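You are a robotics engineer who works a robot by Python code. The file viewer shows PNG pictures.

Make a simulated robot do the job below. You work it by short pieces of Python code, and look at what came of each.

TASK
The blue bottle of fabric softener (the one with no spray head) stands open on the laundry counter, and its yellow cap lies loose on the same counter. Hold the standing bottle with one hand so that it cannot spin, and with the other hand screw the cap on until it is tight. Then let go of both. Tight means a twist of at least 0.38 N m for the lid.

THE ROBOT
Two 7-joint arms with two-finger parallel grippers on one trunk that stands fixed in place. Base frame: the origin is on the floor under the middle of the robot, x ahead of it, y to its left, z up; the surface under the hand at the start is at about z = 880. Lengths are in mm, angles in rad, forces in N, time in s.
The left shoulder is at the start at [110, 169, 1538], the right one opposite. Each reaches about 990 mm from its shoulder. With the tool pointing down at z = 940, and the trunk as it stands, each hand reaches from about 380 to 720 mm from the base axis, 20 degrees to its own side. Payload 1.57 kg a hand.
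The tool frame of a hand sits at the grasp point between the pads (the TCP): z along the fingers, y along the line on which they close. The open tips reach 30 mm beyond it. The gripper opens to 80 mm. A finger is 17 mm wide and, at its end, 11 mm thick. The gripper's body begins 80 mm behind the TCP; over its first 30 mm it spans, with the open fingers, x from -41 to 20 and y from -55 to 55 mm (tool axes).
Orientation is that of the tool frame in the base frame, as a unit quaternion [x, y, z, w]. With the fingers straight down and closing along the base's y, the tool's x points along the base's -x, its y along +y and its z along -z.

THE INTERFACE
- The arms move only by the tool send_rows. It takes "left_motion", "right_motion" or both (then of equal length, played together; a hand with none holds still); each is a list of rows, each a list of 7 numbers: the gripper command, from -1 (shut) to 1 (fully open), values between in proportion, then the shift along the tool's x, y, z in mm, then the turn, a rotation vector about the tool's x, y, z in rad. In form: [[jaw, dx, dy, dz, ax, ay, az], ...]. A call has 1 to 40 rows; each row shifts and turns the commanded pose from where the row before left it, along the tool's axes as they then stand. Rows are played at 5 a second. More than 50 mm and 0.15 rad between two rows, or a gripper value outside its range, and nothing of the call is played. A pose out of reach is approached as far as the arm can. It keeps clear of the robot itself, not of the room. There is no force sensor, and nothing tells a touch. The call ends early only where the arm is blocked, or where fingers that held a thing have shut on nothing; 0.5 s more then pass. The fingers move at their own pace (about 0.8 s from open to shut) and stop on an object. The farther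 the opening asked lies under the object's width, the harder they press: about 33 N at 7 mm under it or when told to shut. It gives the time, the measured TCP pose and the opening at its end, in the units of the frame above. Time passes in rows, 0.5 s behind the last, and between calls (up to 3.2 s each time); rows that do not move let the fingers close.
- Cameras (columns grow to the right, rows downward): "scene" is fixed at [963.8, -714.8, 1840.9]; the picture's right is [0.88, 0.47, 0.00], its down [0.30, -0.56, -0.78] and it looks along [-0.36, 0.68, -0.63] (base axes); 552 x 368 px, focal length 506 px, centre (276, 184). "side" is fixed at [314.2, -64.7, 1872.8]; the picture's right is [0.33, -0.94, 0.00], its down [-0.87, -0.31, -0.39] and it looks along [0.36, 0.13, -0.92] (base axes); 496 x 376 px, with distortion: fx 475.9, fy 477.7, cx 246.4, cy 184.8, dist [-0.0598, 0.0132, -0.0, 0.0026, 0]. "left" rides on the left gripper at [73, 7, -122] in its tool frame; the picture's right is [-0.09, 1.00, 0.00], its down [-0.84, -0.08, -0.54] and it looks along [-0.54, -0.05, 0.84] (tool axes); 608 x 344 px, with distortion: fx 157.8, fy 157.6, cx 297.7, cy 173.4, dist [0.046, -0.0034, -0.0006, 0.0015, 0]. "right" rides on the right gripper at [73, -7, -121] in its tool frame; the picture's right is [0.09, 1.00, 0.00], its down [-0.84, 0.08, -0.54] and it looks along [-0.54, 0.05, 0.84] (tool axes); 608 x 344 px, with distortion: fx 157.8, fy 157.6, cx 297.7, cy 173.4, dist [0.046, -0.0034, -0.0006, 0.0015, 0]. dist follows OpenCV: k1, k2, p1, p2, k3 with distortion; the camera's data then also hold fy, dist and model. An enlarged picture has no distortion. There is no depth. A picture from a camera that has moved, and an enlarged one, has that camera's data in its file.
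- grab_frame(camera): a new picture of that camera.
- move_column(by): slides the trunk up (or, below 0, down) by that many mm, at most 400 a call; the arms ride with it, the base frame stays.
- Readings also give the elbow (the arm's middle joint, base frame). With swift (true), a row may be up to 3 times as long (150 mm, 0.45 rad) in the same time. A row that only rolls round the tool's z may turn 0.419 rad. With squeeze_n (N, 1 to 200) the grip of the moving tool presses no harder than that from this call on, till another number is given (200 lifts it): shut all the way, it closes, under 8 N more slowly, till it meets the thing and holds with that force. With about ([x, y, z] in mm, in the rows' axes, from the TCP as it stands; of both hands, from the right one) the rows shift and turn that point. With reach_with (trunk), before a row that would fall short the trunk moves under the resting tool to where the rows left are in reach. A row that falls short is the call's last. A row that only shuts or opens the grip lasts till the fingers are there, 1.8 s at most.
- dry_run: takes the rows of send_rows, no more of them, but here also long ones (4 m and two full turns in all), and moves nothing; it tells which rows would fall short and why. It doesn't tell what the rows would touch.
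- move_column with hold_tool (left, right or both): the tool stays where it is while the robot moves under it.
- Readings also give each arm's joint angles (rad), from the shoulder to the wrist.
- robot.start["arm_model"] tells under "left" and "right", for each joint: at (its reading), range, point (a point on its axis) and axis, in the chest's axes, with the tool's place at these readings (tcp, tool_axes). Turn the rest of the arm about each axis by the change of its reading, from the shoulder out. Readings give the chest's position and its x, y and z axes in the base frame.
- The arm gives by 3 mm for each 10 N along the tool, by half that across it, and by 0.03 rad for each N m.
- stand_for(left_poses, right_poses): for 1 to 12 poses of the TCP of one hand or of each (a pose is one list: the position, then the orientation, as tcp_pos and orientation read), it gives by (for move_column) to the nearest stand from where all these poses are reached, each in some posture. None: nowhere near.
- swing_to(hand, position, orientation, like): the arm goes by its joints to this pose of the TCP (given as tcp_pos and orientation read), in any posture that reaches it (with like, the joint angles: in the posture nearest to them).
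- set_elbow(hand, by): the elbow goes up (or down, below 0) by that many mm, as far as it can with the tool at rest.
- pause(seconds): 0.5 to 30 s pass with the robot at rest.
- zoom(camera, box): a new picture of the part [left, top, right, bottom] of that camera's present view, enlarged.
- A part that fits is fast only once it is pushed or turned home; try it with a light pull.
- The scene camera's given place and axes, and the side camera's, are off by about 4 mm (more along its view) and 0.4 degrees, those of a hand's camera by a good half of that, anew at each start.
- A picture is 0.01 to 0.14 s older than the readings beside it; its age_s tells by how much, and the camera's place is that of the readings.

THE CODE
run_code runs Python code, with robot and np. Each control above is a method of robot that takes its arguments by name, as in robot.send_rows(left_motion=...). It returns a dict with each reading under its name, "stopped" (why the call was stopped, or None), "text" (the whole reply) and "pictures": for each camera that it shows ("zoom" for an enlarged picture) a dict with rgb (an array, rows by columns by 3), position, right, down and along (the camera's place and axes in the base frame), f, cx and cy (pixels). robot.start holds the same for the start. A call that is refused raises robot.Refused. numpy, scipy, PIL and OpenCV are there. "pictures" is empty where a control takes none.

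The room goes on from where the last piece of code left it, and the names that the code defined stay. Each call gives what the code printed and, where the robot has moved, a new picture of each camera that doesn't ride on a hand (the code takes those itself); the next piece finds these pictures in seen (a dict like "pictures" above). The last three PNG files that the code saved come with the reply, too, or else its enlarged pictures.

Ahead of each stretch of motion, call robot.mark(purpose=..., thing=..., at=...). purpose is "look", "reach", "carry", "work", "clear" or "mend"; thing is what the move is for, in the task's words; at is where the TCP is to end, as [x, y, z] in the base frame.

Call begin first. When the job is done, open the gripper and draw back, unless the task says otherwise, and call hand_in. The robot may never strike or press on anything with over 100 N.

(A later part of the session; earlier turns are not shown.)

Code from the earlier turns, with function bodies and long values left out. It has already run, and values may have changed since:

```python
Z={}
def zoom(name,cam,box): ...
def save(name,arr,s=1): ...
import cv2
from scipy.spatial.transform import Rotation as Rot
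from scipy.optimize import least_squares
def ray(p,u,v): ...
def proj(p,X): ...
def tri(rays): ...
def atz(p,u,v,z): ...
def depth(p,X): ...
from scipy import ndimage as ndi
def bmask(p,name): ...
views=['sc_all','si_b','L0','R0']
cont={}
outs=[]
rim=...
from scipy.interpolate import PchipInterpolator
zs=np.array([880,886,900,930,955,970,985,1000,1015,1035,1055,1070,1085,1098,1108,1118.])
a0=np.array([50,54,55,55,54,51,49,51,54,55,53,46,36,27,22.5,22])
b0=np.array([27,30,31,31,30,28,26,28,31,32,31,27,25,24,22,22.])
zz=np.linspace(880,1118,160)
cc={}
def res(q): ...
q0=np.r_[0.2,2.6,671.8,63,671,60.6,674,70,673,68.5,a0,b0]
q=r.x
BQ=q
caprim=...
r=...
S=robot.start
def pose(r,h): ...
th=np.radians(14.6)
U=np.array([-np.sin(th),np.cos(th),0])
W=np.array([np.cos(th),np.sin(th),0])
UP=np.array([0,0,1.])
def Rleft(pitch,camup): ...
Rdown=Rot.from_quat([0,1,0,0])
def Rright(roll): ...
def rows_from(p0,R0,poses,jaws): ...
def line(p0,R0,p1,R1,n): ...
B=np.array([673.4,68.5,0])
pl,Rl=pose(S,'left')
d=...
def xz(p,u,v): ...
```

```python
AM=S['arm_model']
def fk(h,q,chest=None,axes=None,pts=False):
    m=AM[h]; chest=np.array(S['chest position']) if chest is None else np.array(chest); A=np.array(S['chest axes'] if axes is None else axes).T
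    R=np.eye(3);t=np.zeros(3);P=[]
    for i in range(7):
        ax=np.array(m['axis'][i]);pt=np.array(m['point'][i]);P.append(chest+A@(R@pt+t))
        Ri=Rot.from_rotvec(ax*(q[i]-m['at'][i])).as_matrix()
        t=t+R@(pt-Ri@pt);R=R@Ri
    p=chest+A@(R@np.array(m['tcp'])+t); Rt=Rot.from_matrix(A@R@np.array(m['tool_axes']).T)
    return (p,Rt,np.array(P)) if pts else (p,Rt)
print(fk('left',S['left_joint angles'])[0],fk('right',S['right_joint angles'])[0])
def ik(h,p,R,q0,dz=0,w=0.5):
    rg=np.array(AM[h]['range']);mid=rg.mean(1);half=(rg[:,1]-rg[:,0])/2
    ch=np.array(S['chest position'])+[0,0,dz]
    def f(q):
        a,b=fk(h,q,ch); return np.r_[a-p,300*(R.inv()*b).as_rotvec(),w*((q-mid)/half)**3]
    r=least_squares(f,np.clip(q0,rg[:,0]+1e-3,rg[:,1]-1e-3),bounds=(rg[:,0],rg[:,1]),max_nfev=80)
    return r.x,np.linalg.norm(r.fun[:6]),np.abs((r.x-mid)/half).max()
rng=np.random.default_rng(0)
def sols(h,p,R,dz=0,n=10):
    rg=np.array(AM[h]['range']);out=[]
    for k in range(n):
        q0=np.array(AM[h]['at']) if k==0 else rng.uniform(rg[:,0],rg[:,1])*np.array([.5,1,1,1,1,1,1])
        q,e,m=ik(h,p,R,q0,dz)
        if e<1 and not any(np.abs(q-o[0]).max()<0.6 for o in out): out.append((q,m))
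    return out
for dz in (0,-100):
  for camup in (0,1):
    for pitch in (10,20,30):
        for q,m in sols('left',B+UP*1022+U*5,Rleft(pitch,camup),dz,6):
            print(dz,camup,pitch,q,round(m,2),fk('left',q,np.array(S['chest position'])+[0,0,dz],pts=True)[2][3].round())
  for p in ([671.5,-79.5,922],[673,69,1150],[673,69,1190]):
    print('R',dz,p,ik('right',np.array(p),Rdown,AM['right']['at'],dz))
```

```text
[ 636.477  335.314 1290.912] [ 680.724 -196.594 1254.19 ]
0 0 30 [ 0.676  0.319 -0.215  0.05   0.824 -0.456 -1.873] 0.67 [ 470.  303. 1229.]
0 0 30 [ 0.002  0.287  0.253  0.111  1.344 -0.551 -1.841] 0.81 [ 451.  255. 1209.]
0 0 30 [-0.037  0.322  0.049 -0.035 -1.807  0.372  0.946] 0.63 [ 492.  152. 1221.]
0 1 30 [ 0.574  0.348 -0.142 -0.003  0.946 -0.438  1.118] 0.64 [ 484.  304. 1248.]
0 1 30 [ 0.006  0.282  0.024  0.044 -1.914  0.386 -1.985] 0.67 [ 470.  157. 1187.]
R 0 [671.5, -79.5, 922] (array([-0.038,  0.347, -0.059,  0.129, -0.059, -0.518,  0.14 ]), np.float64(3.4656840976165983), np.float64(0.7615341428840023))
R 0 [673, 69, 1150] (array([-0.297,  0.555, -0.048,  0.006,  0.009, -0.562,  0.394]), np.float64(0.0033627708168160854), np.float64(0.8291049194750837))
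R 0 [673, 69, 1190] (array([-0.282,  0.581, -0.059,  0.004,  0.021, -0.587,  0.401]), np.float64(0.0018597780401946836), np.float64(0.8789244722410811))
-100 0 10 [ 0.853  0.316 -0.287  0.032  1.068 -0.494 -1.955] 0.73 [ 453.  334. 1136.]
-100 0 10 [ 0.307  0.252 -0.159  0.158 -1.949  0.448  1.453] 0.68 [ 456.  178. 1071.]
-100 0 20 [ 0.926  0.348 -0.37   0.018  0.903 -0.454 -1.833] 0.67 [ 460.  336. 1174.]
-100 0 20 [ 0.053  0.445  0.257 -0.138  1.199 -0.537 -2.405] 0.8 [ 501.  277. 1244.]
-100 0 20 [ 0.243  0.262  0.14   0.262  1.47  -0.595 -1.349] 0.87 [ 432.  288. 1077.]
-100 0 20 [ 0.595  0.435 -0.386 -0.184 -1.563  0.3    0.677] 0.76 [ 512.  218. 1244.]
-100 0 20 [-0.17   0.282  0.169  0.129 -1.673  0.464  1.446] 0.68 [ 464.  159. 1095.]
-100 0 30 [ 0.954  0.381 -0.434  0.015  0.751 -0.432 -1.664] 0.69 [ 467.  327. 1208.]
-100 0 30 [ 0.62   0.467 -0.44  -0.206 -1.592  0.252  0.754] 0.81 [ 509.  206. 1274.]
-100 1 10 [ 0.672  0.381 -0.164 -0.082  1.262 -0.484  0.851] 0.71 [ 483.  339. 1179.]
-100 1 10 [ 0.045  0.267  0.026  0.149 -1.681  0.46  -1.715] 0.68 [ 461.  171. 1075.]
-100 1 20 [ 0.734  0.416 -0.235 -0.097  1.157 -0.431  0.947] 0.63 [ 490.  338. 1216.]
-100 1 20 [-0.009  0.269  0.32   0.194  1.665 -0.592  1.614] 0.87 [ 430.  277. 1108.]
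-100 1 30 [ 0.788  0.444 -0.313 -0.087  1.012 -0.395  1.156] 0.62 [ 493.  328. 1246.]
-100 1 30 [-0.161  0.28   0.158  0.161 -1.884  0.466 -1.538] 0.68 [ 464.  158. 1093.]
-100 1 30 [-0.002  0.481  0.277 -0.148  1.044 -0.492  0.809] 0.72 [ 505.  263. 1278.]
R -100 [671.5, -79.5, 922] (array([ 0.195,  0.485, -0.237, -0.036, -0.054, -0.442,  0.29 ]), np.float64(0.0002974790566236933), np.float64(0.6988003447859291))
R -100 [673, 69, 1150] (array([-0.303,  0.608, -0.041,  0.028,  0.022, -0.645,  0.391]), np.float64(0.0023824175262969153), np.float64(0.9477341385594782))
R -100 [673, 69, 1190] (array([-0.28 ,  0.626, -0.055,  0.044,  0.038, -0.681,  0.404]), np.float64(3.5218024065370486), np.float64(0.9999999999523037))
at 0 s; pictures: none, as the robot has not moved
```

```python
def P7(p,R): return [*map(float,p),*map(float,R.as_quat())]
gL=B+UP*1025+U*3
for pitch in (20,25):
    RL=Rleft(pitch,0); zt=RL.apply([0,0,1])
    print(pitch,robot.stand_for(left_poses=[P7(gL,RL),P7(gL-zt*115,RL)],right_poses=[P7([671.5,-79.5,920],Rright(-1.57)),P7([673,69,1175],Rright(-3.1)),P7([673,69,1135],Rright(0))])['text'])
    for dz in (-50,-70):
        q0=np.array([0.8,0.33,-0.3,0.03,0.86,-0.45,-1.85])
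        print(dz,ik('left',gL,RL,q0,dz),ik('left',gL-zt*115,RL,q0,dz))
for dz in (-50,-70):
  for p in ([671.5,-79.5,920],[673,69,1140],[673,69,1180],[673,-40,1180]):
    print('R',dz,p,ik('right',np.array(p),Rdown,AM['right']['at'],dz))
# the block on the gripper's -x side
pr,Rr=pose(S,'right')
for uv in [(445,183),(555,220),(655,100)]:
    print([Rr.inv().apply(atz(Z['sc_all'],uv[0]/3,uv[1]/3,pr[2]+h)-pr).round() for h in (100,110,120)])
```

```text
20 by: 0.0
-50 (array([ 0.785,  0.322, -0.263,  0.034,  0.945, -0.47 , -1.924]), np.float64(0.00038874660303663536), np.float64(0.6901116416080365)) (array([ 1.037,  0.372, -0.309, -0.011,  0.93 , -0.507, -1.988]), np.float64(0.0004475974471587829), np.float64(0.7446522130667138))
-70 (array([ 0.842,  0.338, -0.306,  0.017,  0.937, -0.457, -1.909]), np.float64(0.0002487832232012132), np.float64(0.6719711701156234)) (array([ 1.075,  0.389, -0.34 , -0.023,  0.95 , -0.5  , -1.97 ]), np.float64(0.00033215914244957845), np.float64(0.735199902607604))
25 by: 0.0
-50 (array([ 0.811,  0.343, -0.3  ,  0.016,  0.872, -0.444, -1.882]), np.float64(0.00022170588330081099), np.float64(0.6524207291836948)) (array([ 1.061,  0.402, -0.352, -0.031,  0.899, -0.479, -1.946]), np.float64(0.00025358915986411964), np.float64(0.7044363305212417))
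-70 (array([ 0.851,  0.362, -0.332, -0.001,  0.886, -0.434, -1.871]), np.float64(0.0001682577512500032), np.float64(0.6372199134633119)) (array([ 1.088,  0.421, -0.376, -0.041,  0.931, -0.476, -1.929]), np.float64(0.0002918638959279858), np.float64(0.6998403704881205))
R -50 [671.5, -79.5, 920] (array([ 0.119,  0.428, -0.177,  0.013, -0.1  , -0.452,  0.242]), np.float64(0.0011271244466247797), np.float64(0.6635960239817014))
R -50 [673, 69, 1140] (array([-0.282,  0.581, -0.059,  0.004,  0.021, -0.587,  0.401]), np.float64(0.0018597780401946836), np.float64(0.8789244722410811))
R -50 [673, 69, 1180] (array([-0.31 ,  0.601, -0.037,  0.016,  0.018, -0.623,  0.388]), np.float64(0.0017561720022277192), np.float64(0.9157143466209184))
R -50 [673, -40, 1180] (array([ 0.245,  0.646, -0.306, -0.038,  0.21 , -0.573,  0.367]), np.float64(0.0019754078298467527), np.float64(0.9999999999737649))
R -70 [671.5, -79.5, 920] (array([ 0.183,  0.448, -0.226, -0.004, -0.101, -0.451,  0.28 ]), np.float64(0.0009762498380797396), np.float64(0.6618430638104951))
R -70 [673, 69, 1140] (array([-0.299,  0.592, -0.046,  0.008,  0.019, -0.603,  0.393]), np.float64(0.004399770689056305), np.float64(0.8990352335425847))
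R -70 [673, 69, 1180] (array([-0.303,  0.608, -0.041,  0.028,  0.022, -0.645,  0.391]), np.float64(0.0023824175262969153), np.float64(0.9477341385594782))
R -70 [673, -40, 1180] (array([ 0.327,  0.646, -0.355,  0.001,  0.246, -0.617,  0.418]), np.float64(0.0022051890645815135), np.float64(0.9999999999999998))
[array([ -30.,  -36., -100.]), array([ -35.,  -46., -110.]), array([ -40.,  -56., -120.])]
[array([ -48.,  -35., -100.]), array([ -52.,  -45., -110.]), array([ -57.,  -55., -120.])]
[array([ -49.,   -5., -100.]), array([ -54.,  -16., -110.]), array([ -58.,  -26., -120.])]
at 0 s; pictures: scene, side
```

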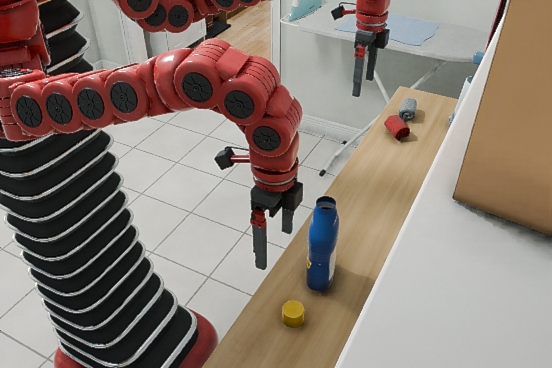

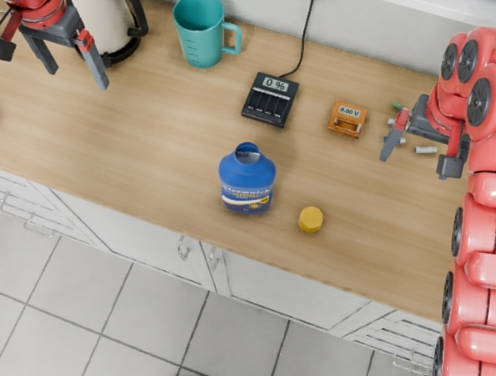

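```python
RL=Rleft(23,0); ztL=RL.apply([0,0,1]); preL=gL-ztL*112
robot.mark(purpose='reach',thing='blue bottle of fabric softener',at=[float(x) for x in gL])
r=robot.move_column(by=-50); print(r['text']); last=r
def ease(n):
    t=np.arange(1,n+1)/n; k=0.2
    f=lambda t: np.where(t<k,t*t/(2*k),np.where(t>1-k,(1-k)-(1-t)**2/(2*k),t-k/2))/(1-k)
    return f(t)
def jpath(h,r,p1,R1,q1,n):
    q0=np.array(r[h+'_joint angles']); p0,R0=pose(r,h)
    F=lambda q: fk(h,q,r['chest position'],r['chest axes'])
    a0,A0=F(q0);a1,A1=F(q1); e0=(A0.inv()*R0).as_rotvec();e1=(A1.inv()*R1).as_rotvec()
    out=[]
    for t in ease(n):
        a,A=F(q0+(q1-q0)*t); out.append((a+(p0-a0)*(1-t)+(p1-a1)*t,A*Rot.from_rotvec(e0*(1-t)+e1*t)))
    return out
def steps(rows):
    a=np.array(rows);return np.linalg.norm(a[:,1:4],axis=1).max().round(1),np.linalg.norm(a[:,4:],axis=1).max().round(3)
q1=ik('left',preL,RL,np.array([1.05,0.39,-0.33,-0.02,0.91,-0.49,-1.96]),-50)[0]
n=20
PL=jpath('left',r,preL,RL,q1,n)
for p,R in PL[1::2]: print(p.round(),R.apply([0,0,1]).round(2))
rowsL=rows_from(*pose(r,'left'),PL,1)
pr,Rr=pose(r,'right'); RC=Rright(-np.pi/2); preR=np.array([671.5,-79.5,972.])
rv=(Rr.inv()*RC).as_rotvec()
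PR=[(np.r_[pr[:2]+(preR-pr)[:2]*(1-(1-t)**1.5),pr[2]+(preR-pr)[2]*t],Rr*Rot.from_rotvec(rv*t)) for t in np.clip(ease(n),0,1)]
rowsR=rows_from(pr,Rr,PR,1)
print(steps(rowsL),steps(rowsR))
print(robot.dry_run(left_motion=rowsL,right_motion=rowsR)['text'])
```

```text
time_s: 1.3
left_tcp_pos: [639.4, 336.3, 1239.4]
left_orientation: [0.0, 1.0, -0.001, -0.001]
left_gripper_width: 80.2
left_joint angles: [1.049, 0.646, -0.459, 0.077, 0.335, -0.695, 0.005]
left_elbow: [446.0, 334.9, 1457.2]
right_tcp_pos: [684.5, -196.8, 1202.2]
right_orientation: [0.0, 1.0, 0.0, -0.001]
right_gripper_width: 80.1
right_joint angles: [0.703, 0.637, -0.419, 0.04, 0.271, -0.649, 0.208]
right_elbow: [490.1, -237.5, 1440.6]
trunk travel left (down, up): [-802.0, 88.0]
chest position: [5.2, 0.4, 1402.1]
chest axes: [[1.0, 0.0, -0.0032], [0.0, 1.0, -0.0003], [0.0032, 0.0003, 1.0]]
[ 640.  332. 1231.] [-0.   -0.04 -1.  ]
[ 641.  318. 1206.] [-0.01 -0.16 -0.99]
[ 641.  296. 1176.] [-0.01 -0.32 -0.95]
[ 641.  273. 1151.] [ 0.   -0.46 -0.89]
[ 641.  250. 1130.] [ 0.02 -0.59 -0.8 ]
[ 642.  227. 1112.] [ 0.06 -0.71 -0.71]
[ 643.  206. 1097.] [ 0.1  -0.79 -0.6 ]
[ 645.  187. 1083.] [ 0.16 -0.85 -0.49]
[ 646.  175. 1072.] [ 0.21 -0.88 -0.42]
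[ 647.  171. 1069.] [ 0.23 -0.89 -0.39]
(np.float64(18.5), np.float64(0.136)) (np.float64(17.6), np.float64(0.098))
every row is in reach
at 1 s; pictures: scene, side
```

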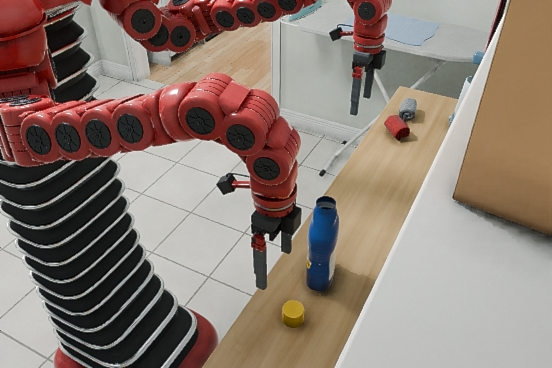

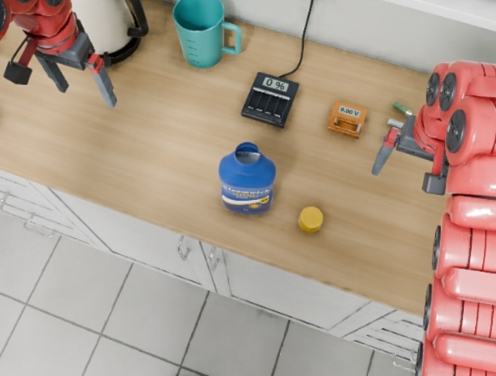

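```python
robot.mark(purpose='reach',thing='blue bottle (left hand) and yellow cap (right hand)',at=[float(x) for x in gL])
r=robot.send_rows(left_motion=rowsL,right_motion=rowsR); last=r
print(r['text'])
cmd={'left':PL[-1],'right':PR[-1]}
def err(r,h):
    p,R=pose(r,h); return (p-cmd[h][0]).round(2),(R*cmd[h][1].inv()).as_rotvec().round(4)
print(err(r,'left'),err(r,'right'))
for h in ('left','right'):
    g=robot.grab_frame(camera=h); Z[h+'1']=g['pictures'][h]; save(h,Z[h+'1']['rgb'],2)
```

```text
time_s: 6.7
left_tcp_pos: [646.6, 170.4, 1068.1]
left_orientation: [0.509, 0.661, -0.337, 0.437]
left_gripper_width: 80.2
left_joint angles: [1.232, 0.307, -0.463, 0.113, 0.667, -0.579, -1.62]
left_elbow: [393.3, 355.8, 1184.2]
right_tcp_pos: [669.6, -78.3, 972.7]
right_orientation: [-0.707, 0.707, 0.001, 0.001]
right_gripper_width: 80.1
right_joint angles: [0.476, 0.518, -0.429, -0.051, -0.01, -0.45, -1.183]
right_elbow: [498.6, -148.2, 1301.3]
left joints allow a turn about the tool's z of: [1.396, -5.411]
right joints allow a turn about the tool's z of: [4.538, -1.745]
trunk travel left (down, up): [-802.0, 88.0]
chest position: [4.2, 1.4, 1402.6]
chest axes: [[1.0, 0.0, -0.0031], [0.0, 1.0, -0.0005], [0.0031, 0.0005, 1.0]]
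(array([-0.06, -0.77, -0.66]), array([0.   , 0.001, 0.003])) (array([-1.9,  1.2,  0.7]), array([ 0.003, -0.   , -0.   ]))
at 7 s; pictures: scene, side, left.png, right.png
```

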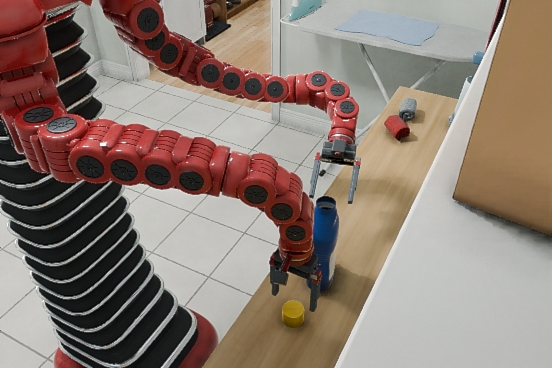

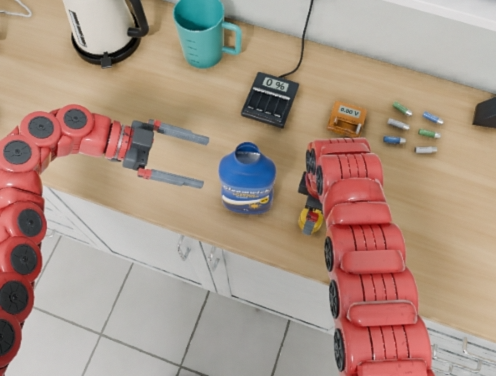

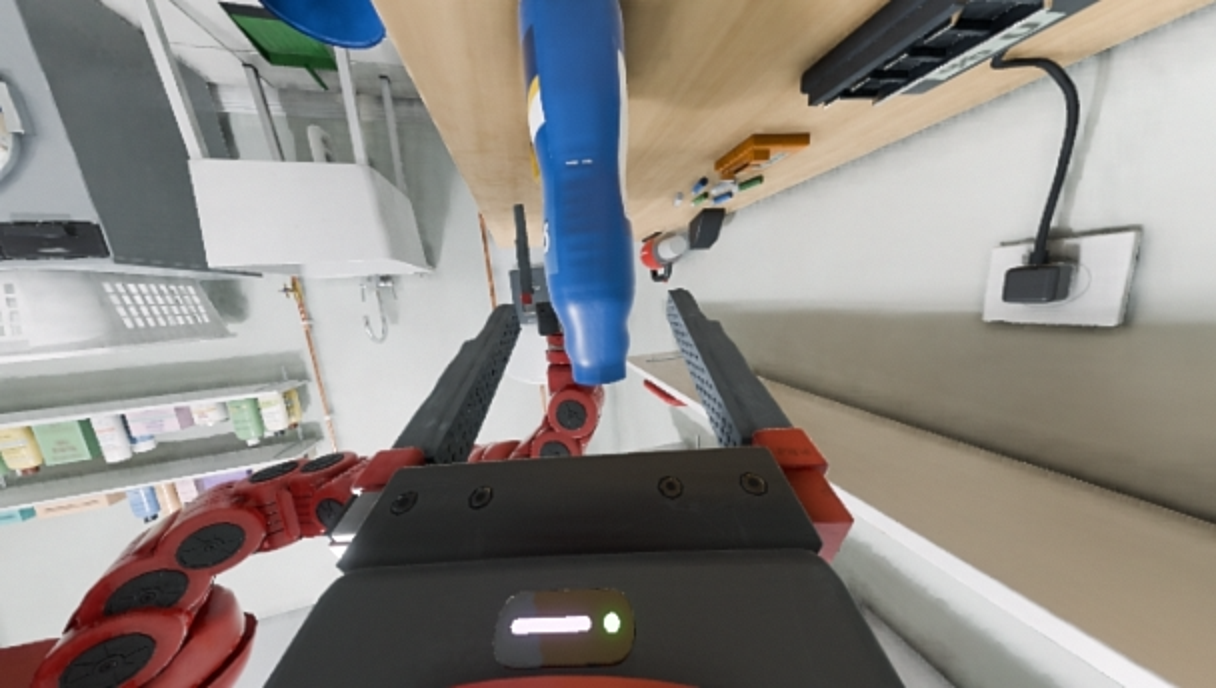

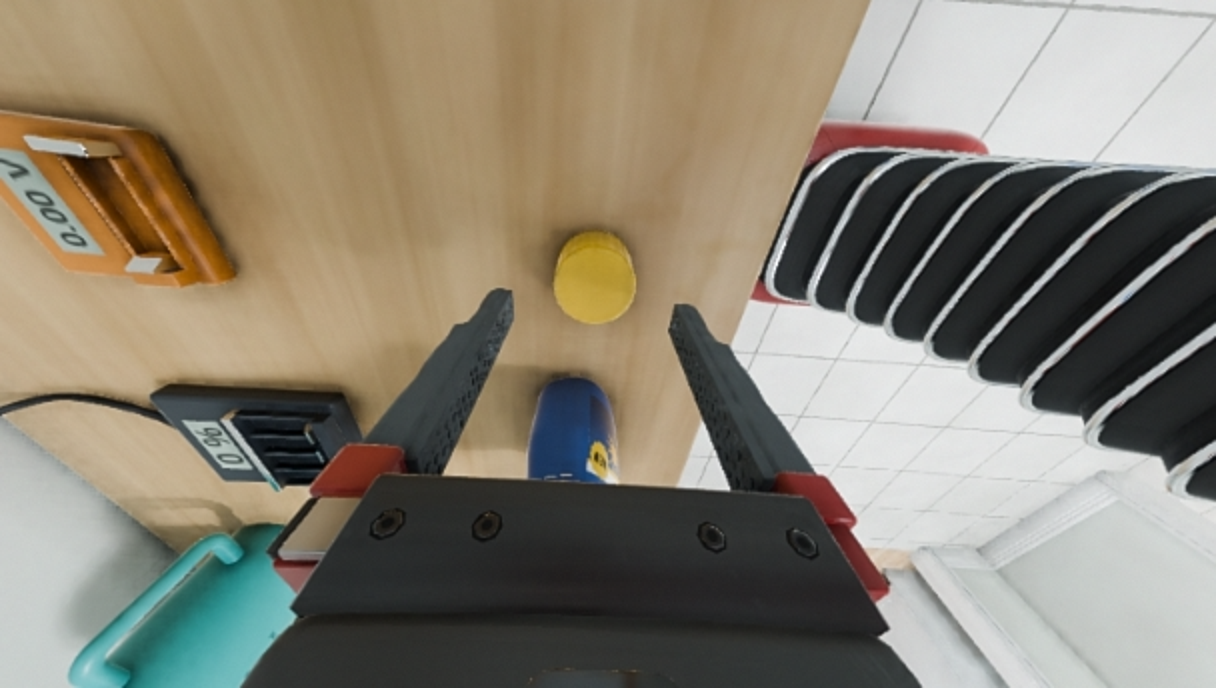

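```python
a=zoom('L1','left',[237,120,357,200]); b=zoom('R1','right',[240,105,356,171])
def draw(p,sets,s=2):
    im=cv2.resize(p['rgb'],None,fx=s,fy=s,interpolation=cv2.INTER_CUBIC)
    for X,col in sets:
        for u,v in proj(p,X)*s:
            if abs(u)<5000 and abs(v)<5000: cv2.circle(im,(int(round(u)),int(round(v))),1,col,-1)
    return im
def circ(c,rad,n=40):
    t=np.linspace(0,2*np.pi,n,endpoint=False);return np.array(c)+np.stack([rad*np.cos(t),rad*np.sin(t),0*t],1)
def tips(r,h):
    p,R=pose(r,h);w=r[h+'_gripper_width']/2
    return p+R.apply([[x,y,z] for x in (-8.5,8.5) for y in (-w,w) for z in (30,25,20,10,0,-10,-20)])
def sect(z,c=B):
    t=np.linspace(0,2*np.pi,60,endpoint=False);n=BQ[1];a=np.interp(z,zs,BQ[10:26]);b=np.interp(z,zs,BQ[26:42])
    return np.array([c[0],c[1],z])+np.outer(a*np.sign(np.cos(t))*np.abs(np.cos(t))**(2/n),U)+np.outer(b*np.sign(np.sin(t))*np.abs(np.sin(t))**(2/n),W)
save('a',draw(a,[(tips(r,'left'),(255,0,0)),(circ(B+UP*1117.3,22),(0,255,0)),(sect(1025),(255,255,0))]))
save('b',draw(b,[(tips(r,'right'),(255,0,0)),(circ([671.5,-79.5,917],24),(0,0,255)),(circ([671.5,-79.5,880],24),(0,255,0))]))
```

```text
L1 4.33 times; it has an f, cx and cy of its own (346, 608, 3) 683.4 307.3 230.2
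R1 5.27 times; it has an f, cx and cy of its own (346, 608, 3) 832.2 302.7 358.0
at 7 s; pictures: a.png, b.png
```

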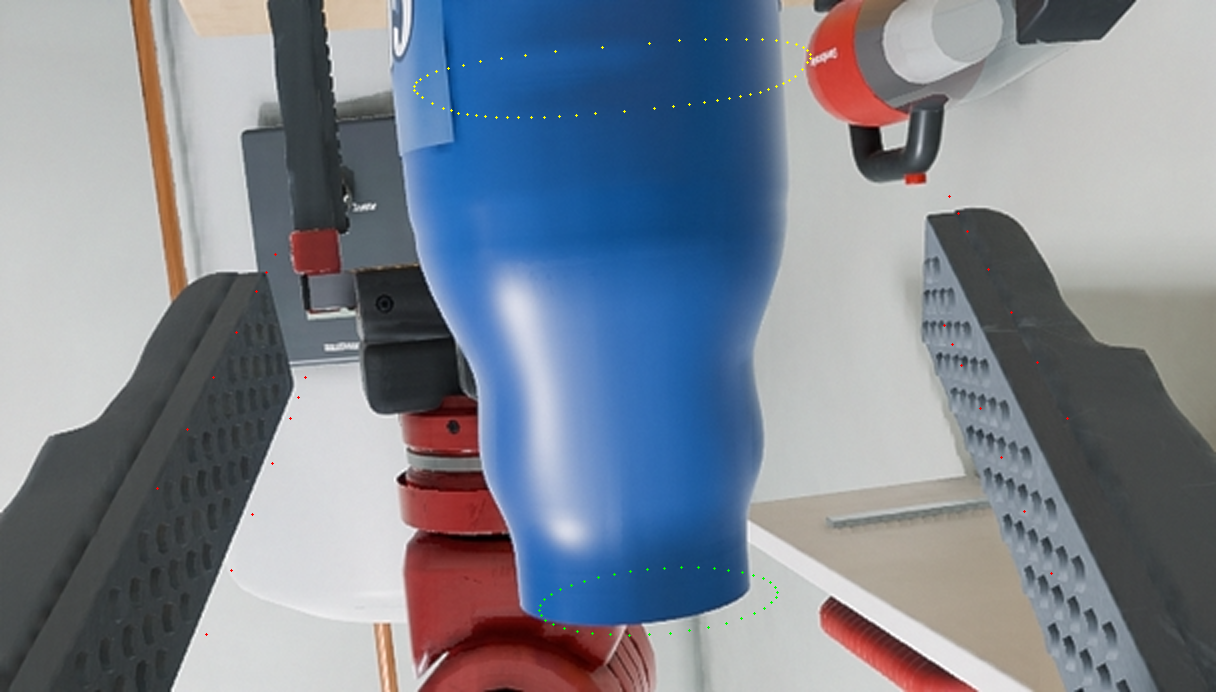

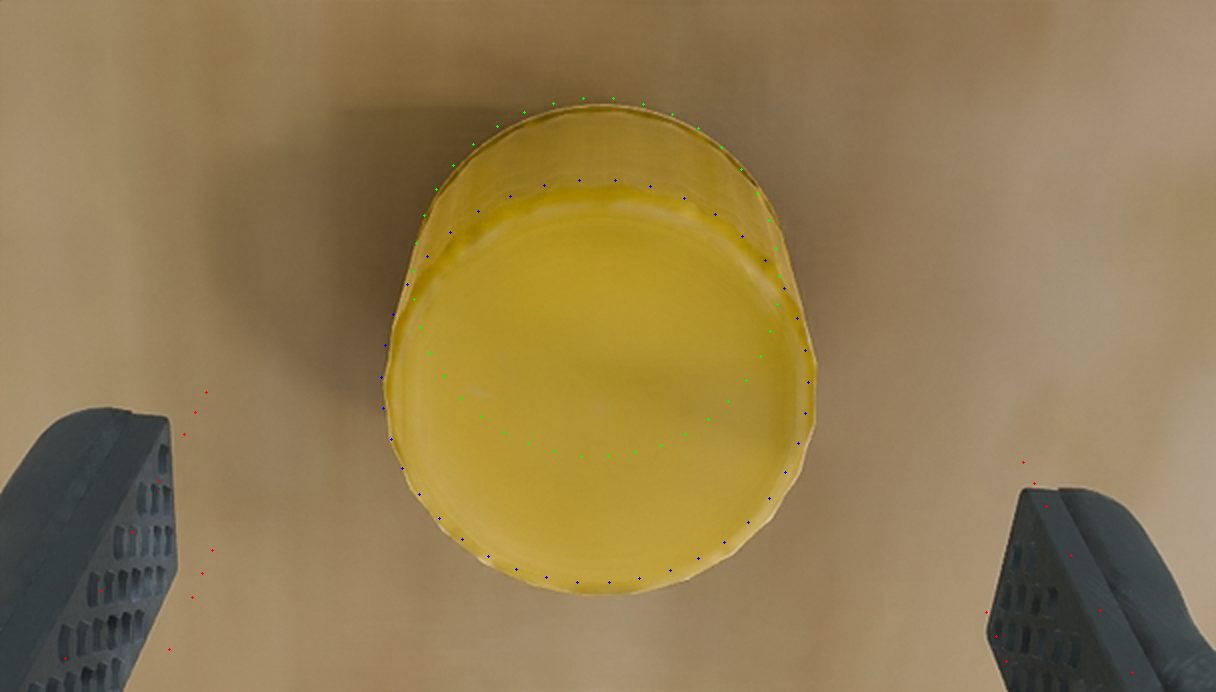

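```python
B=np.array([671.0,70.5,0]); gL=B+UP*1025+U*3; gR=np.array([669.3,-80.5,919.])
def eline(p0,R0,p1,R1,n):
    rv=(R0.inv()*R1).as_rotvec()
    return [(p0+(p1-p0)*t,R0*Rot.from_rotvec(rv*t)) for t in ease(n)]
n=10
PL=eline(*pose(last,'left'),gL,RL,n); PR=eline(*pose(last,'right'),gR,RC,n)
J=lambda w: w/40-1
rowsL=rows_from(*pose(last,'left'),PL,1); rowsR=rows_from(*pose(last,'right'),PR,[J(64)]*n)
robot.mark(purpose='reach',thing='blue bottle (left hand) and yellow cap (right hand)',at=[float(x) for x in gL])
r=robot.send_rows(left_motion=rowsL,right_motion=rowsR); last=r
cmd={'left':PL[-1],'right':PR[-1]}
print(r['text']);print(err(r,'left'),err(r,'right'))
a=zoom('L2','left',[177,110,417,250]); b=zoom('R2','right',[230,115,366,195])
save('a',draw(a,[(tips(r,'left'),(255,0,0)),(circ(B+UP*1117.3,22),(0,255,0)),(sect(1025,B),(255,255,0))]))
save('b',draw(b,[(tips(r,'right'),(255,0,0)),(circ([669.3,-80.5,917],24),(0,0,255)),(circ([669.3,-80.5,880],24),(0,255,0))]))
```

```text
time_s: 9.3
left_tcp_pos: [670.4, 72.4, 1025.1]
left_orientation: [0.509, 0.661, -0.337, 0.437]
left_gripper_width: 80.2
left_joint angles: [1.059, 0.3, -0.457, 0.075, 0.663, -0.487, -1.67]
left_elbow: [416.5, 294.3, 1168.6]
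right_tcp_pos: [672.2, -81.7, 921.2]
right_orientation: [-0.707, 0.707, 0.002, 0.0]
right_gripper_width: 64.1
right_joint angles: [0.353, 0.473, -0.337, -0.042, -0.098, -0.429, -1.229]
right_elbow: [502.6, -142.0, 1258.4]
left joints allow a turn about the tool's z of: [1.396, -5.411]
right joints allow a turn about the tool's z of: [4.538, -1.745]
trunk travel left (down, up): [-802.0, 88.0]
chest position: [4.6, 1.3, 1402.3]
chest axes: [[1.0, 0.0, -0.0034], [0.0, 1.0, -0.0004], [0.0034, 0.0004, 1.0]]
(array([ 0.16, -1.  ,  0.1 ]), array([0.   , 0.001, 0.003])) (array([ 2.9, -1.2,  2.2]), array([0.003, 0.003, 0.   ]))
L2 2.49 times; it has an f, cx and cy of its own (346, 608, 3) 392.6 306.4 156.5
R2 4.34 times; it has an f, cx and cy of its own (346, 608, 3) 684.6 303.1 251.7
at 9 s; pictures: scene, side, a.png, b.png
```

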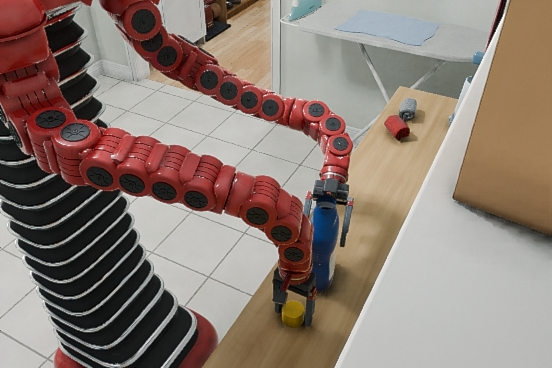

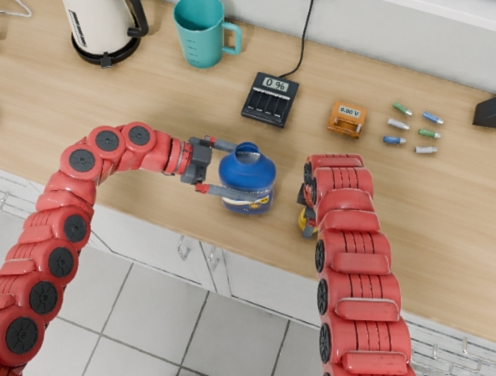

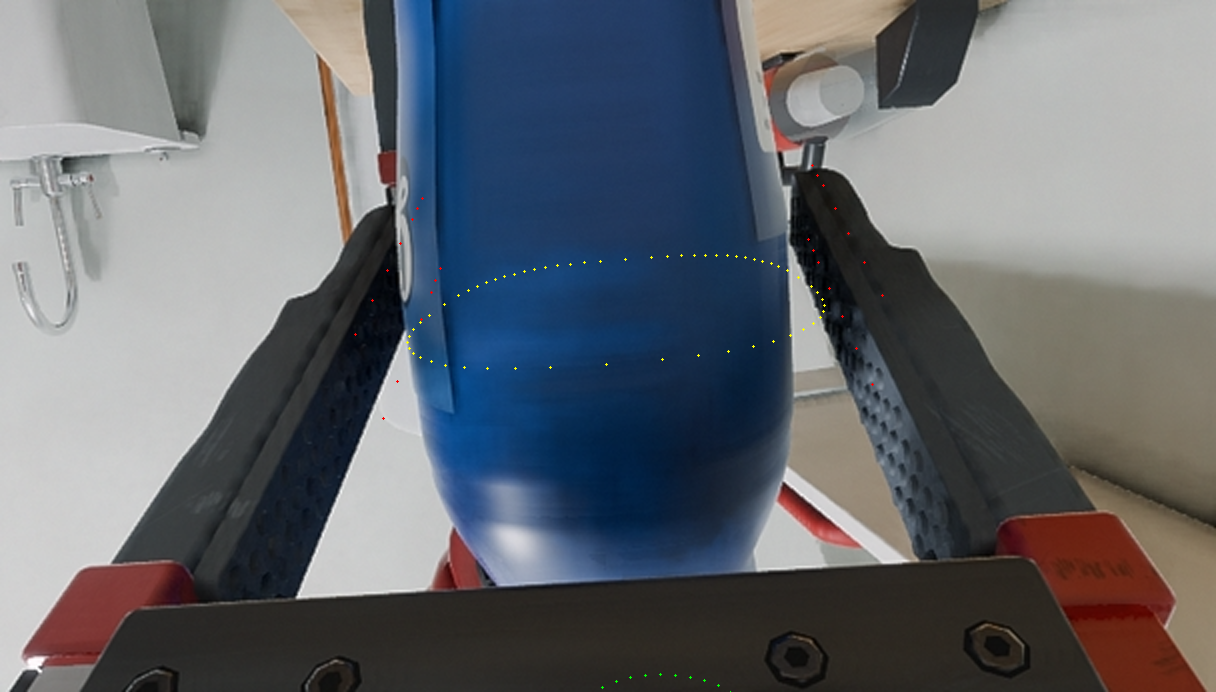

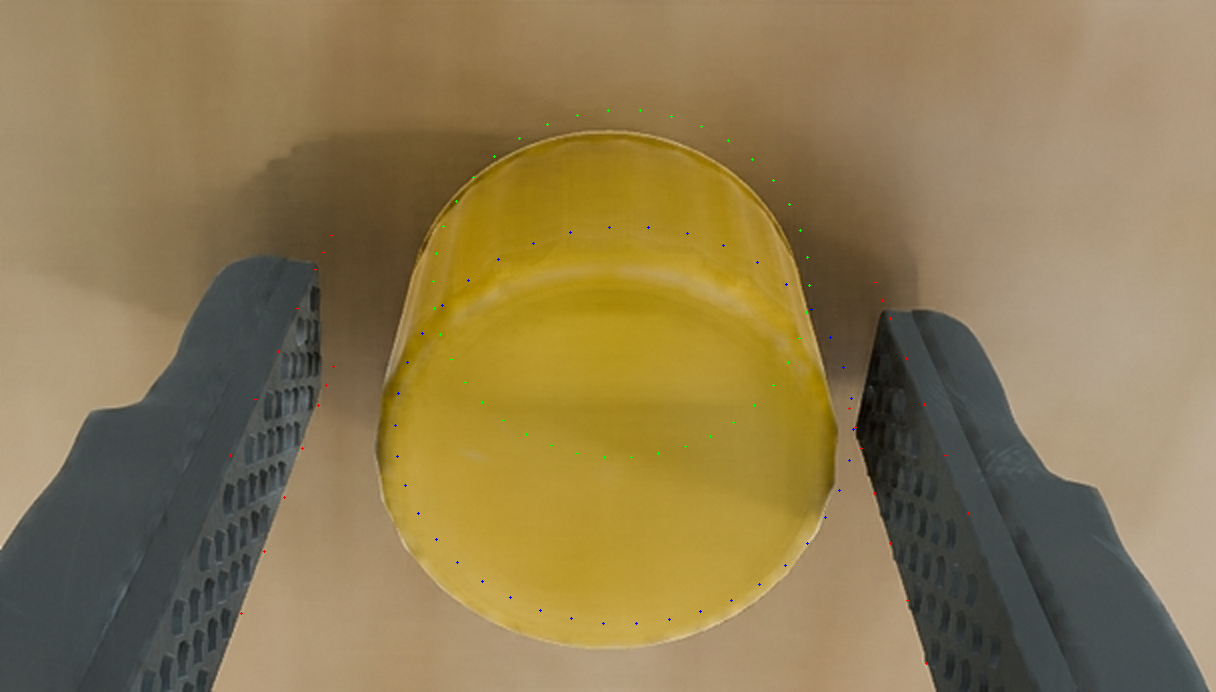

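```python
d=RC.inv().apply([-1,1.5,-1.5])
rowsL=[[J(72),0,-1,0,0,0,0],[J(66),0,0,0,0,0,0],[J(60),0,0,0,0,0,0],[-1,0,0,0,0,0,0]]
rowsR=[[J(58),*map(float,d),0,0,0],[J(52),0,0,0,0,0,0],[J(46),0,0,0,0,0,0],[-1,0,0,0,0,0,0]]
r=robot.send_rows(left_motion=rowsL,right_motion=rowsR); last=r; rgrip=r
print(r['text'])
a=zoom('L3','left',[177,110,417,250]); b=zoom('R3','right',[230,115,366,195]); c=zoom('sc3','scene',[255,175,385,335])
save('a',a['rgb'],2);save('b',draw(b,[(tips(r,'right'),(255,0,0))]));save('c',c['rgb'],2)
```

```text
time_s: 10.8
left_tcp_pos: [669.1, 72.8, 1025.1]
left_orientation: [0.51, 0.659, -0.335, 0.44]
left_gripper_width: 65.8
left_joint angles: [1.073, 0.295, -0.464, 0.077, 0.646, -0.487, -1.676]
left_elbow: [415.2, 295.6, 1164.8]
right_tcp_pos: [670.0, -79.9, 919.3]
right_orientation: [-0.706, 0.708, -0.004, -0.002]
right_gripper_width: 48.5
right_joint angles: [0.349, 0.475, -0.339, -0.045, -0.105, -0.426, -1.215]
right_elbow: [501.6, -138.8, 1258.5]
left joints allow a turn about the tool's z of: [1.396, -5.411]
right joints allow a turn about the tool's z of: [4.538, -1.745]
trunk travel left (down, up): [-802.0, 88.0]
chest position: [4.5, 1.6, 1402.4]
chest axes: [[1.0, 0.0, -0.0033], [0.0, 1.0, -0.0007], [0.0033, 0.0007, 1.0]]
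L3 2.49 times; it has an f, cx and cy of its own (346, 608, 3) 392.6 306.4 156.5
R3 4.34 times; it has an f, cx and cy of its own (346, 608, 3) 684.6 303.1 251.7
sc3 2.30 times; it has an f, cx and cy of its own (368, 552, 3) 1162.7 174.8 20.7
at 11 s; pictures: scene, side, a.png, b.png, c.png
```

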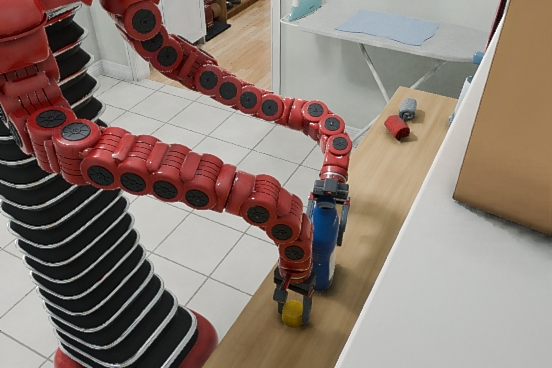

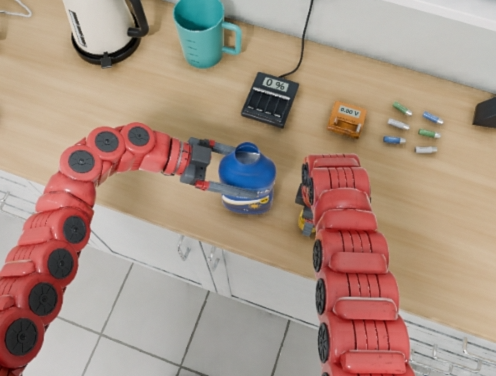

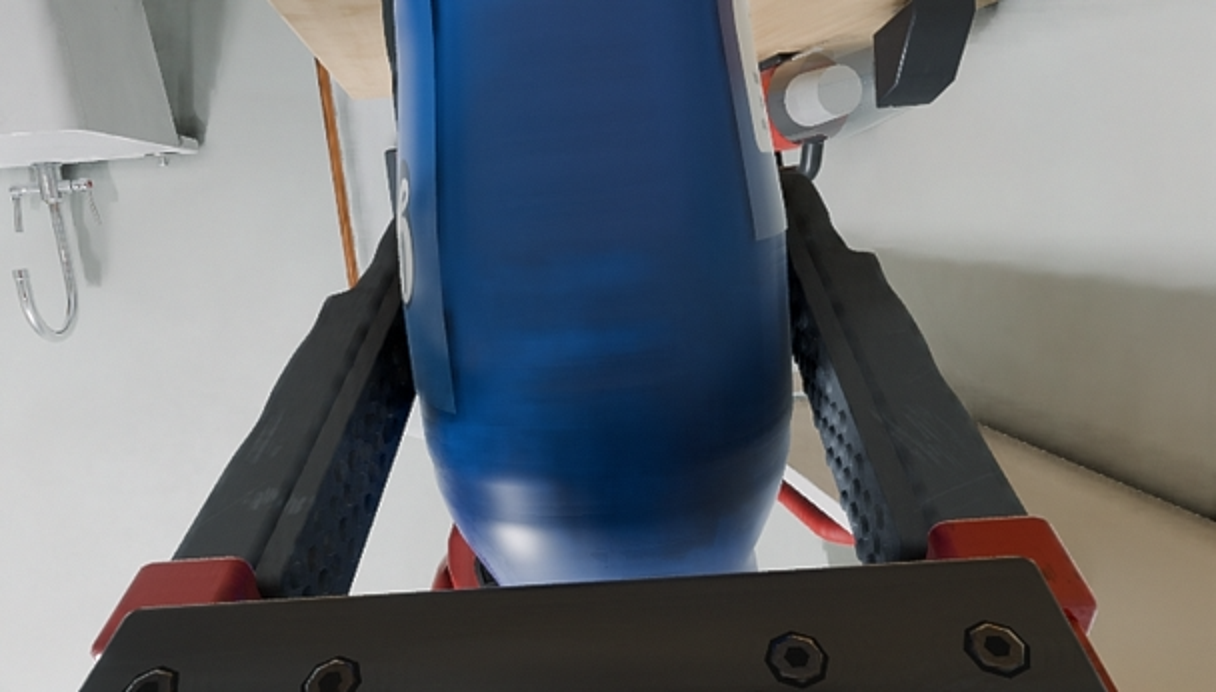

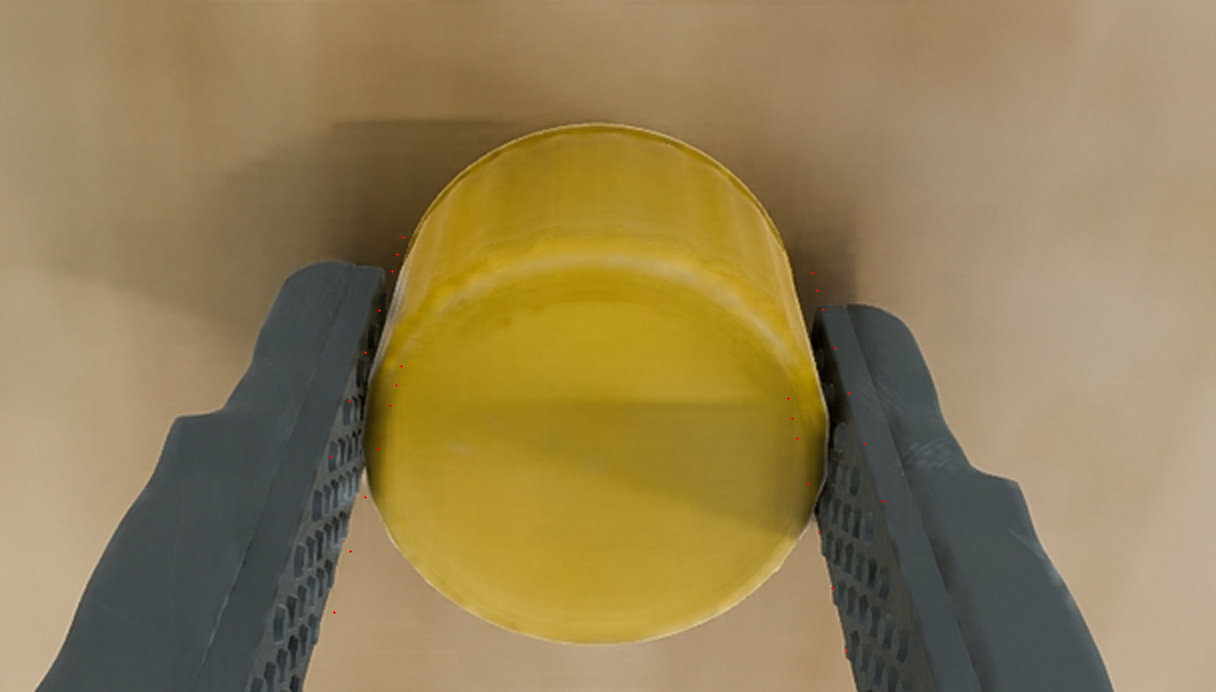

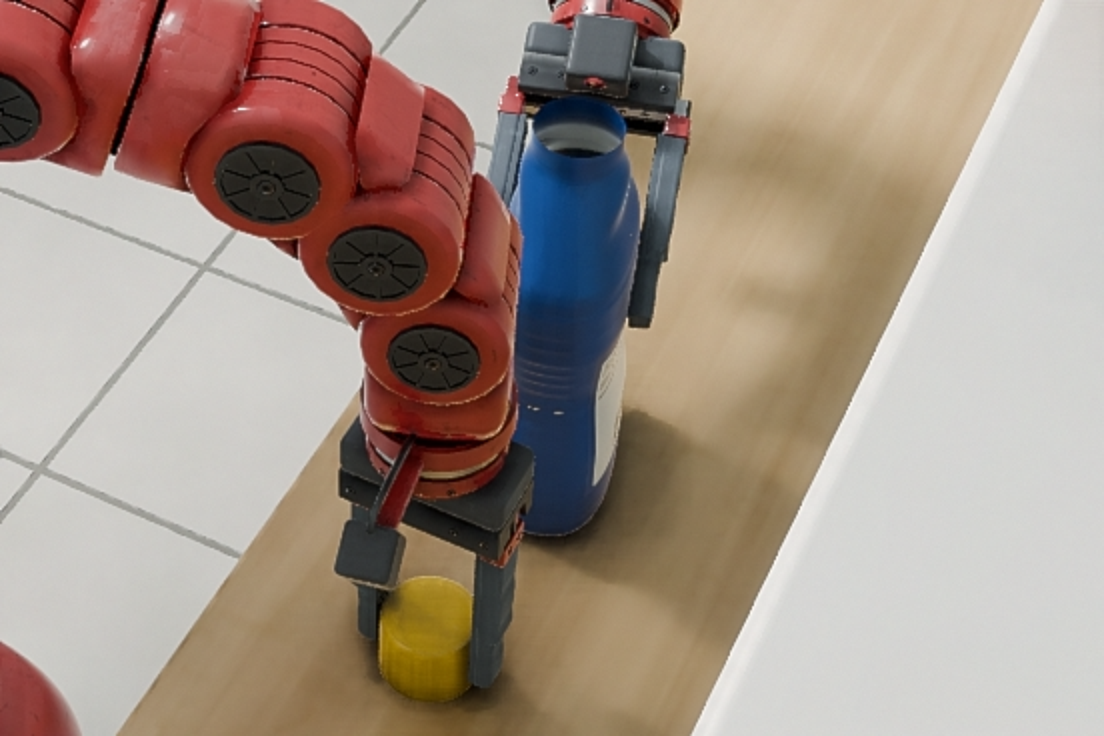

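```python
a=zoom('sc_top3','scene',[280,188,370,248]); c=zoom('si_b3','side',[198,136,304,218])
def dots(p,pts,s=2):
    im=cv2.resize(p['rgb'],None,fx=s,fy=s,interpolation=cv2.INTER_CUBIC)
    for u,v in pts*s: cv2.circle(im,(int(u),int(v)),2,(255,0,0),-1)
    return im
save('a',dots(a,rim['sc_top']));save('c',dots(c,rim['si_b']))
pr,Rr=pose(last,'right')
hov=np.array([670.0,70.3,1166.])
from scipy.interpolate import splprep,splev,BSpline
def bpath(ctrl,ts,k=3):
    ctrl=np.array(ctrl,float);m=len(ctrl);k=min(k,m-1)
    sp=BSpline(np.r_[[0]*k,np.linspace(0,1,m-k+1),[1]*k],ctrl,k)
    u=np.linspace(0,1,500);X=sp(u);s=np.r_[0,np.cumsum(np.linalg.norm(np.diff(X,axis=0),axis=1))]
    return sp(np.interp(ts*s[-1],s,u))
n=18;ts=ease(n)
X=bpath([pr,pr+[0,0,90],[670,-78,1130],[670,-45,1185],[670,30,1182],[670,66,1178],hov],ts)
RH=Rright(-3.12); rv=(Rr.inv()*RH).as_rotvec()
PR=[(x,Rr*Rot.from_rotvec(rv*np.clip((t-0.03)/0.92,0,1))) for x,t in zip(X,ts)]
print(X.round()); rowsR=rows_from(pr,Rr,PR,-1); print(steps(rowsR))
print(robot.dry_run(right_motion=rowsR)['text'])
```

```text
sc_top3 6.13 times; it has an f, cx and cy of its own (368, 552, 3) 3100.6 -24.5 -24.5
si_b3 4.58 times; it has an f, cx and cy of its own (375, 496, 3) 2181.9 227.0 223.2
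[[ 670.  -80.  923.]
 [ 670.  -80.  934.]
 [ 670.  -80.  952.]
 [ 670.  -80.  978.]
 [ 670.  -79. 1004.]
 [ 670.  -79. 1031.]
 [ 670.  -78. 1057.]
 [ 670.  -76. 1084.]
 [ 670.  -73. 1110.]
 [ 670.  -67. 1136.]
 [ 670.  -56. 1160.]
 [ 670.  -35. 1176.]
 [ 670.  -10. 1182.]
 [ 670.   17. 1182.]
 [ 670.   42. 1180.]
 [ 670.   60. 1176.]
 [ 670.   69. 1169.]
 [ 670.   70. 1166.]]
(np.float64(26.6), np.float64(0.117))
every row is in reach
at 11 s; pictures: scene, side, a.png, c.png
```

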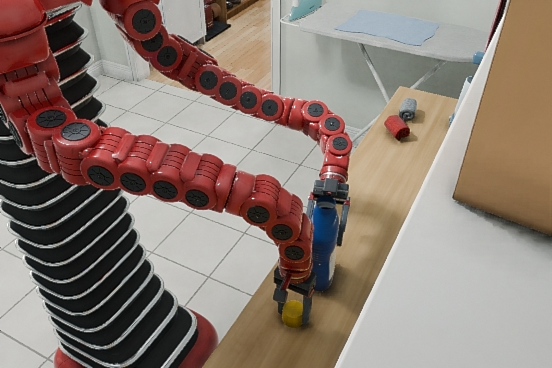

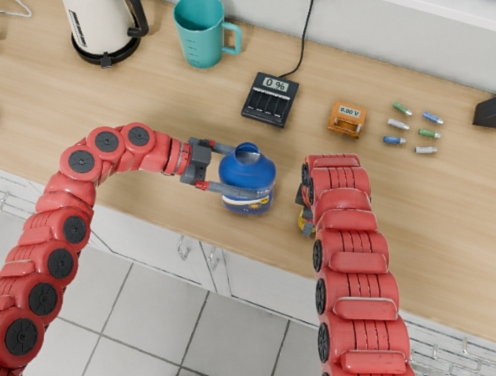

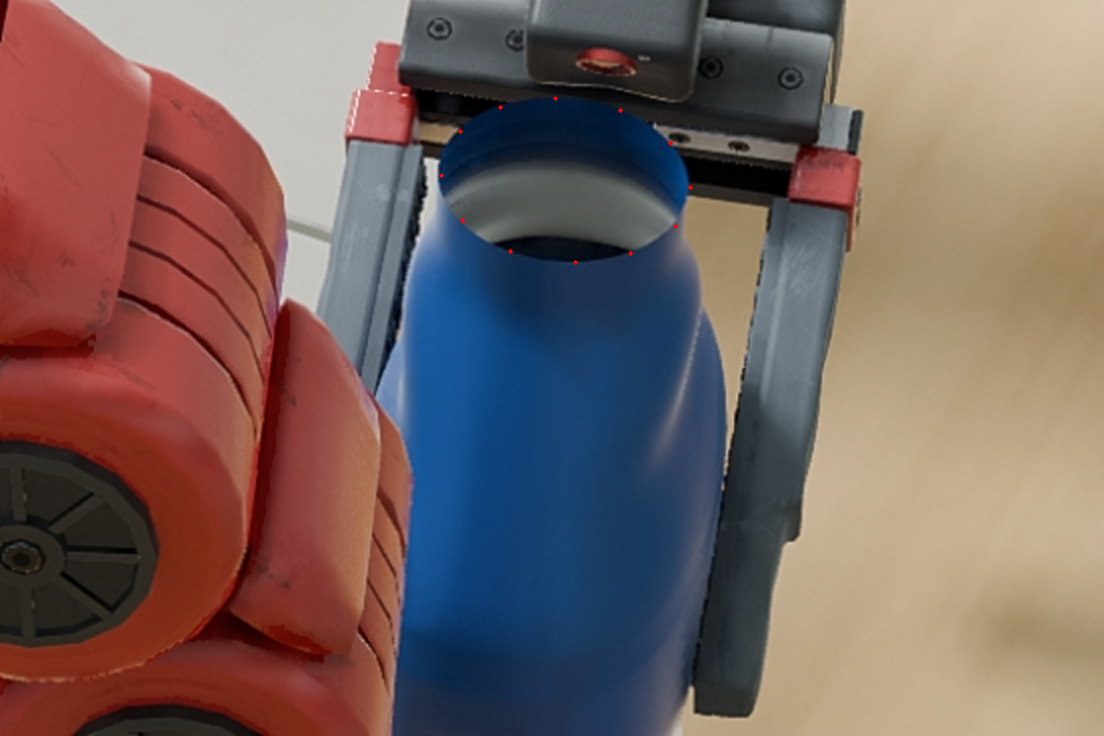

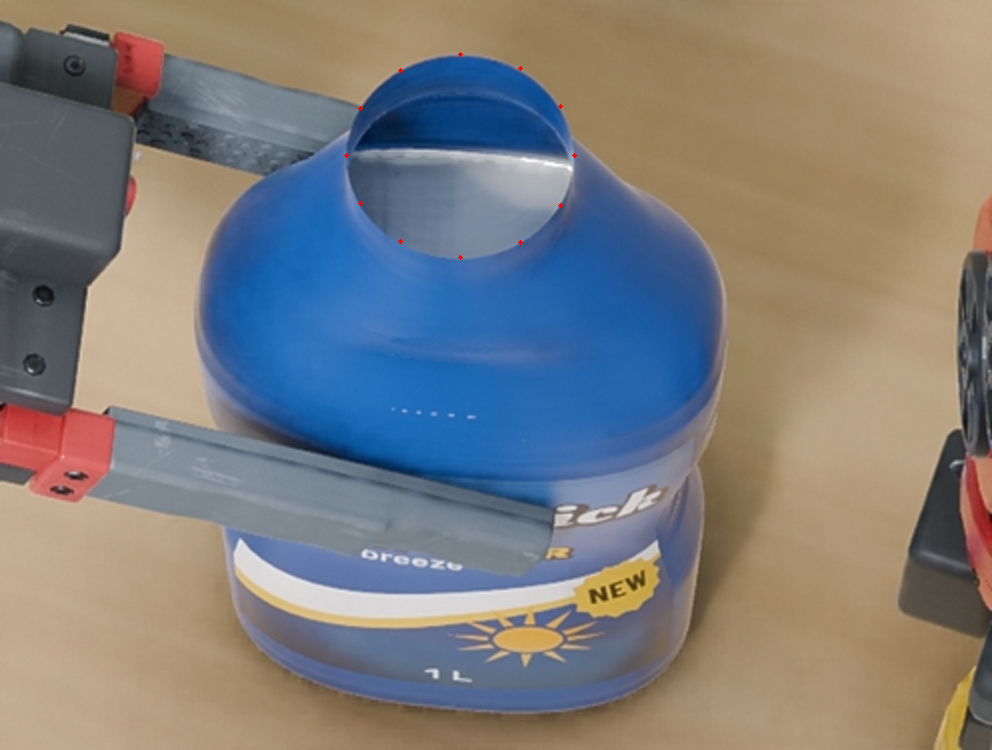

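```python
robot.mark(purpose='carry',thing='yellow cap',at=[670.0,70.3,1150.0])
r=robot.send_rows(right_motion=rowsR); last=r; cmd['right']=PR[-1]
print(r['text']);print(err(r,'right'))
a=zoom('sc4','scene',[282,170,372,230]); b=zoom('R4','right',[230,105,366,185]); c=zoom('si4','side',[200,110,296,182])
save('a',a['rgb'],2);save('b',b['rgb'],2);save('c',c['rgb'],2)
```

```text
time_s: 15.2
left_tcp_pos: [669.0, 78.4, 1026.6]
left_orientation: [0.509, 0.661, -0.335, 0.438]
left_gripper_width: 65.8
left_joint angles: [1.051, 0.302, -0.447, 0.077, 0.67, -0.487, -1.672]
left_elbow: [415.2, 296.6, 1164.7]
right_tcp_pos: [670.2, 65.6, 1183.6]
right_orientation: [1.0, -0.01, 0.006, -0.002]
right_gripper_width: 48.6
right_joint angles: [-0.059, 0.62, -0.222, 0.007, 0.126, -0.616, -2.599]
right_elbow: [498.7, -33.9, 1431.4]
right joints allow a turn about the tool's z of: [5.585, -0.349]
trunk travel left (down, up): [-802.0, 88.0]
chest position: [0.7, -0.0, 1401.9]
chest axes: [[1.0, 0.0001, 0.0001], [-0.0001, 1.0, -0.0001], [-0.0001, 0.0001, 1.0]]
(array([ 0.2, -4.7, 17.6]), array([ 0.004, -0.012,  0.002]))
sc4 6.13 times; it has an f, cx and cy of its own (368, 552, 3) 3100.6 -36.8 85.9
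R4 4.35 times; it has an f, cx and cy of its own (346, 608, 3) 686.0 303.3 295.0
si4 5.16 times; it has an f, cx and cy of its own (375, 496, 3) 2455.3 239.9 387.3
at 15 s; pictures: scene, side, a.png, b.png, c.png
```

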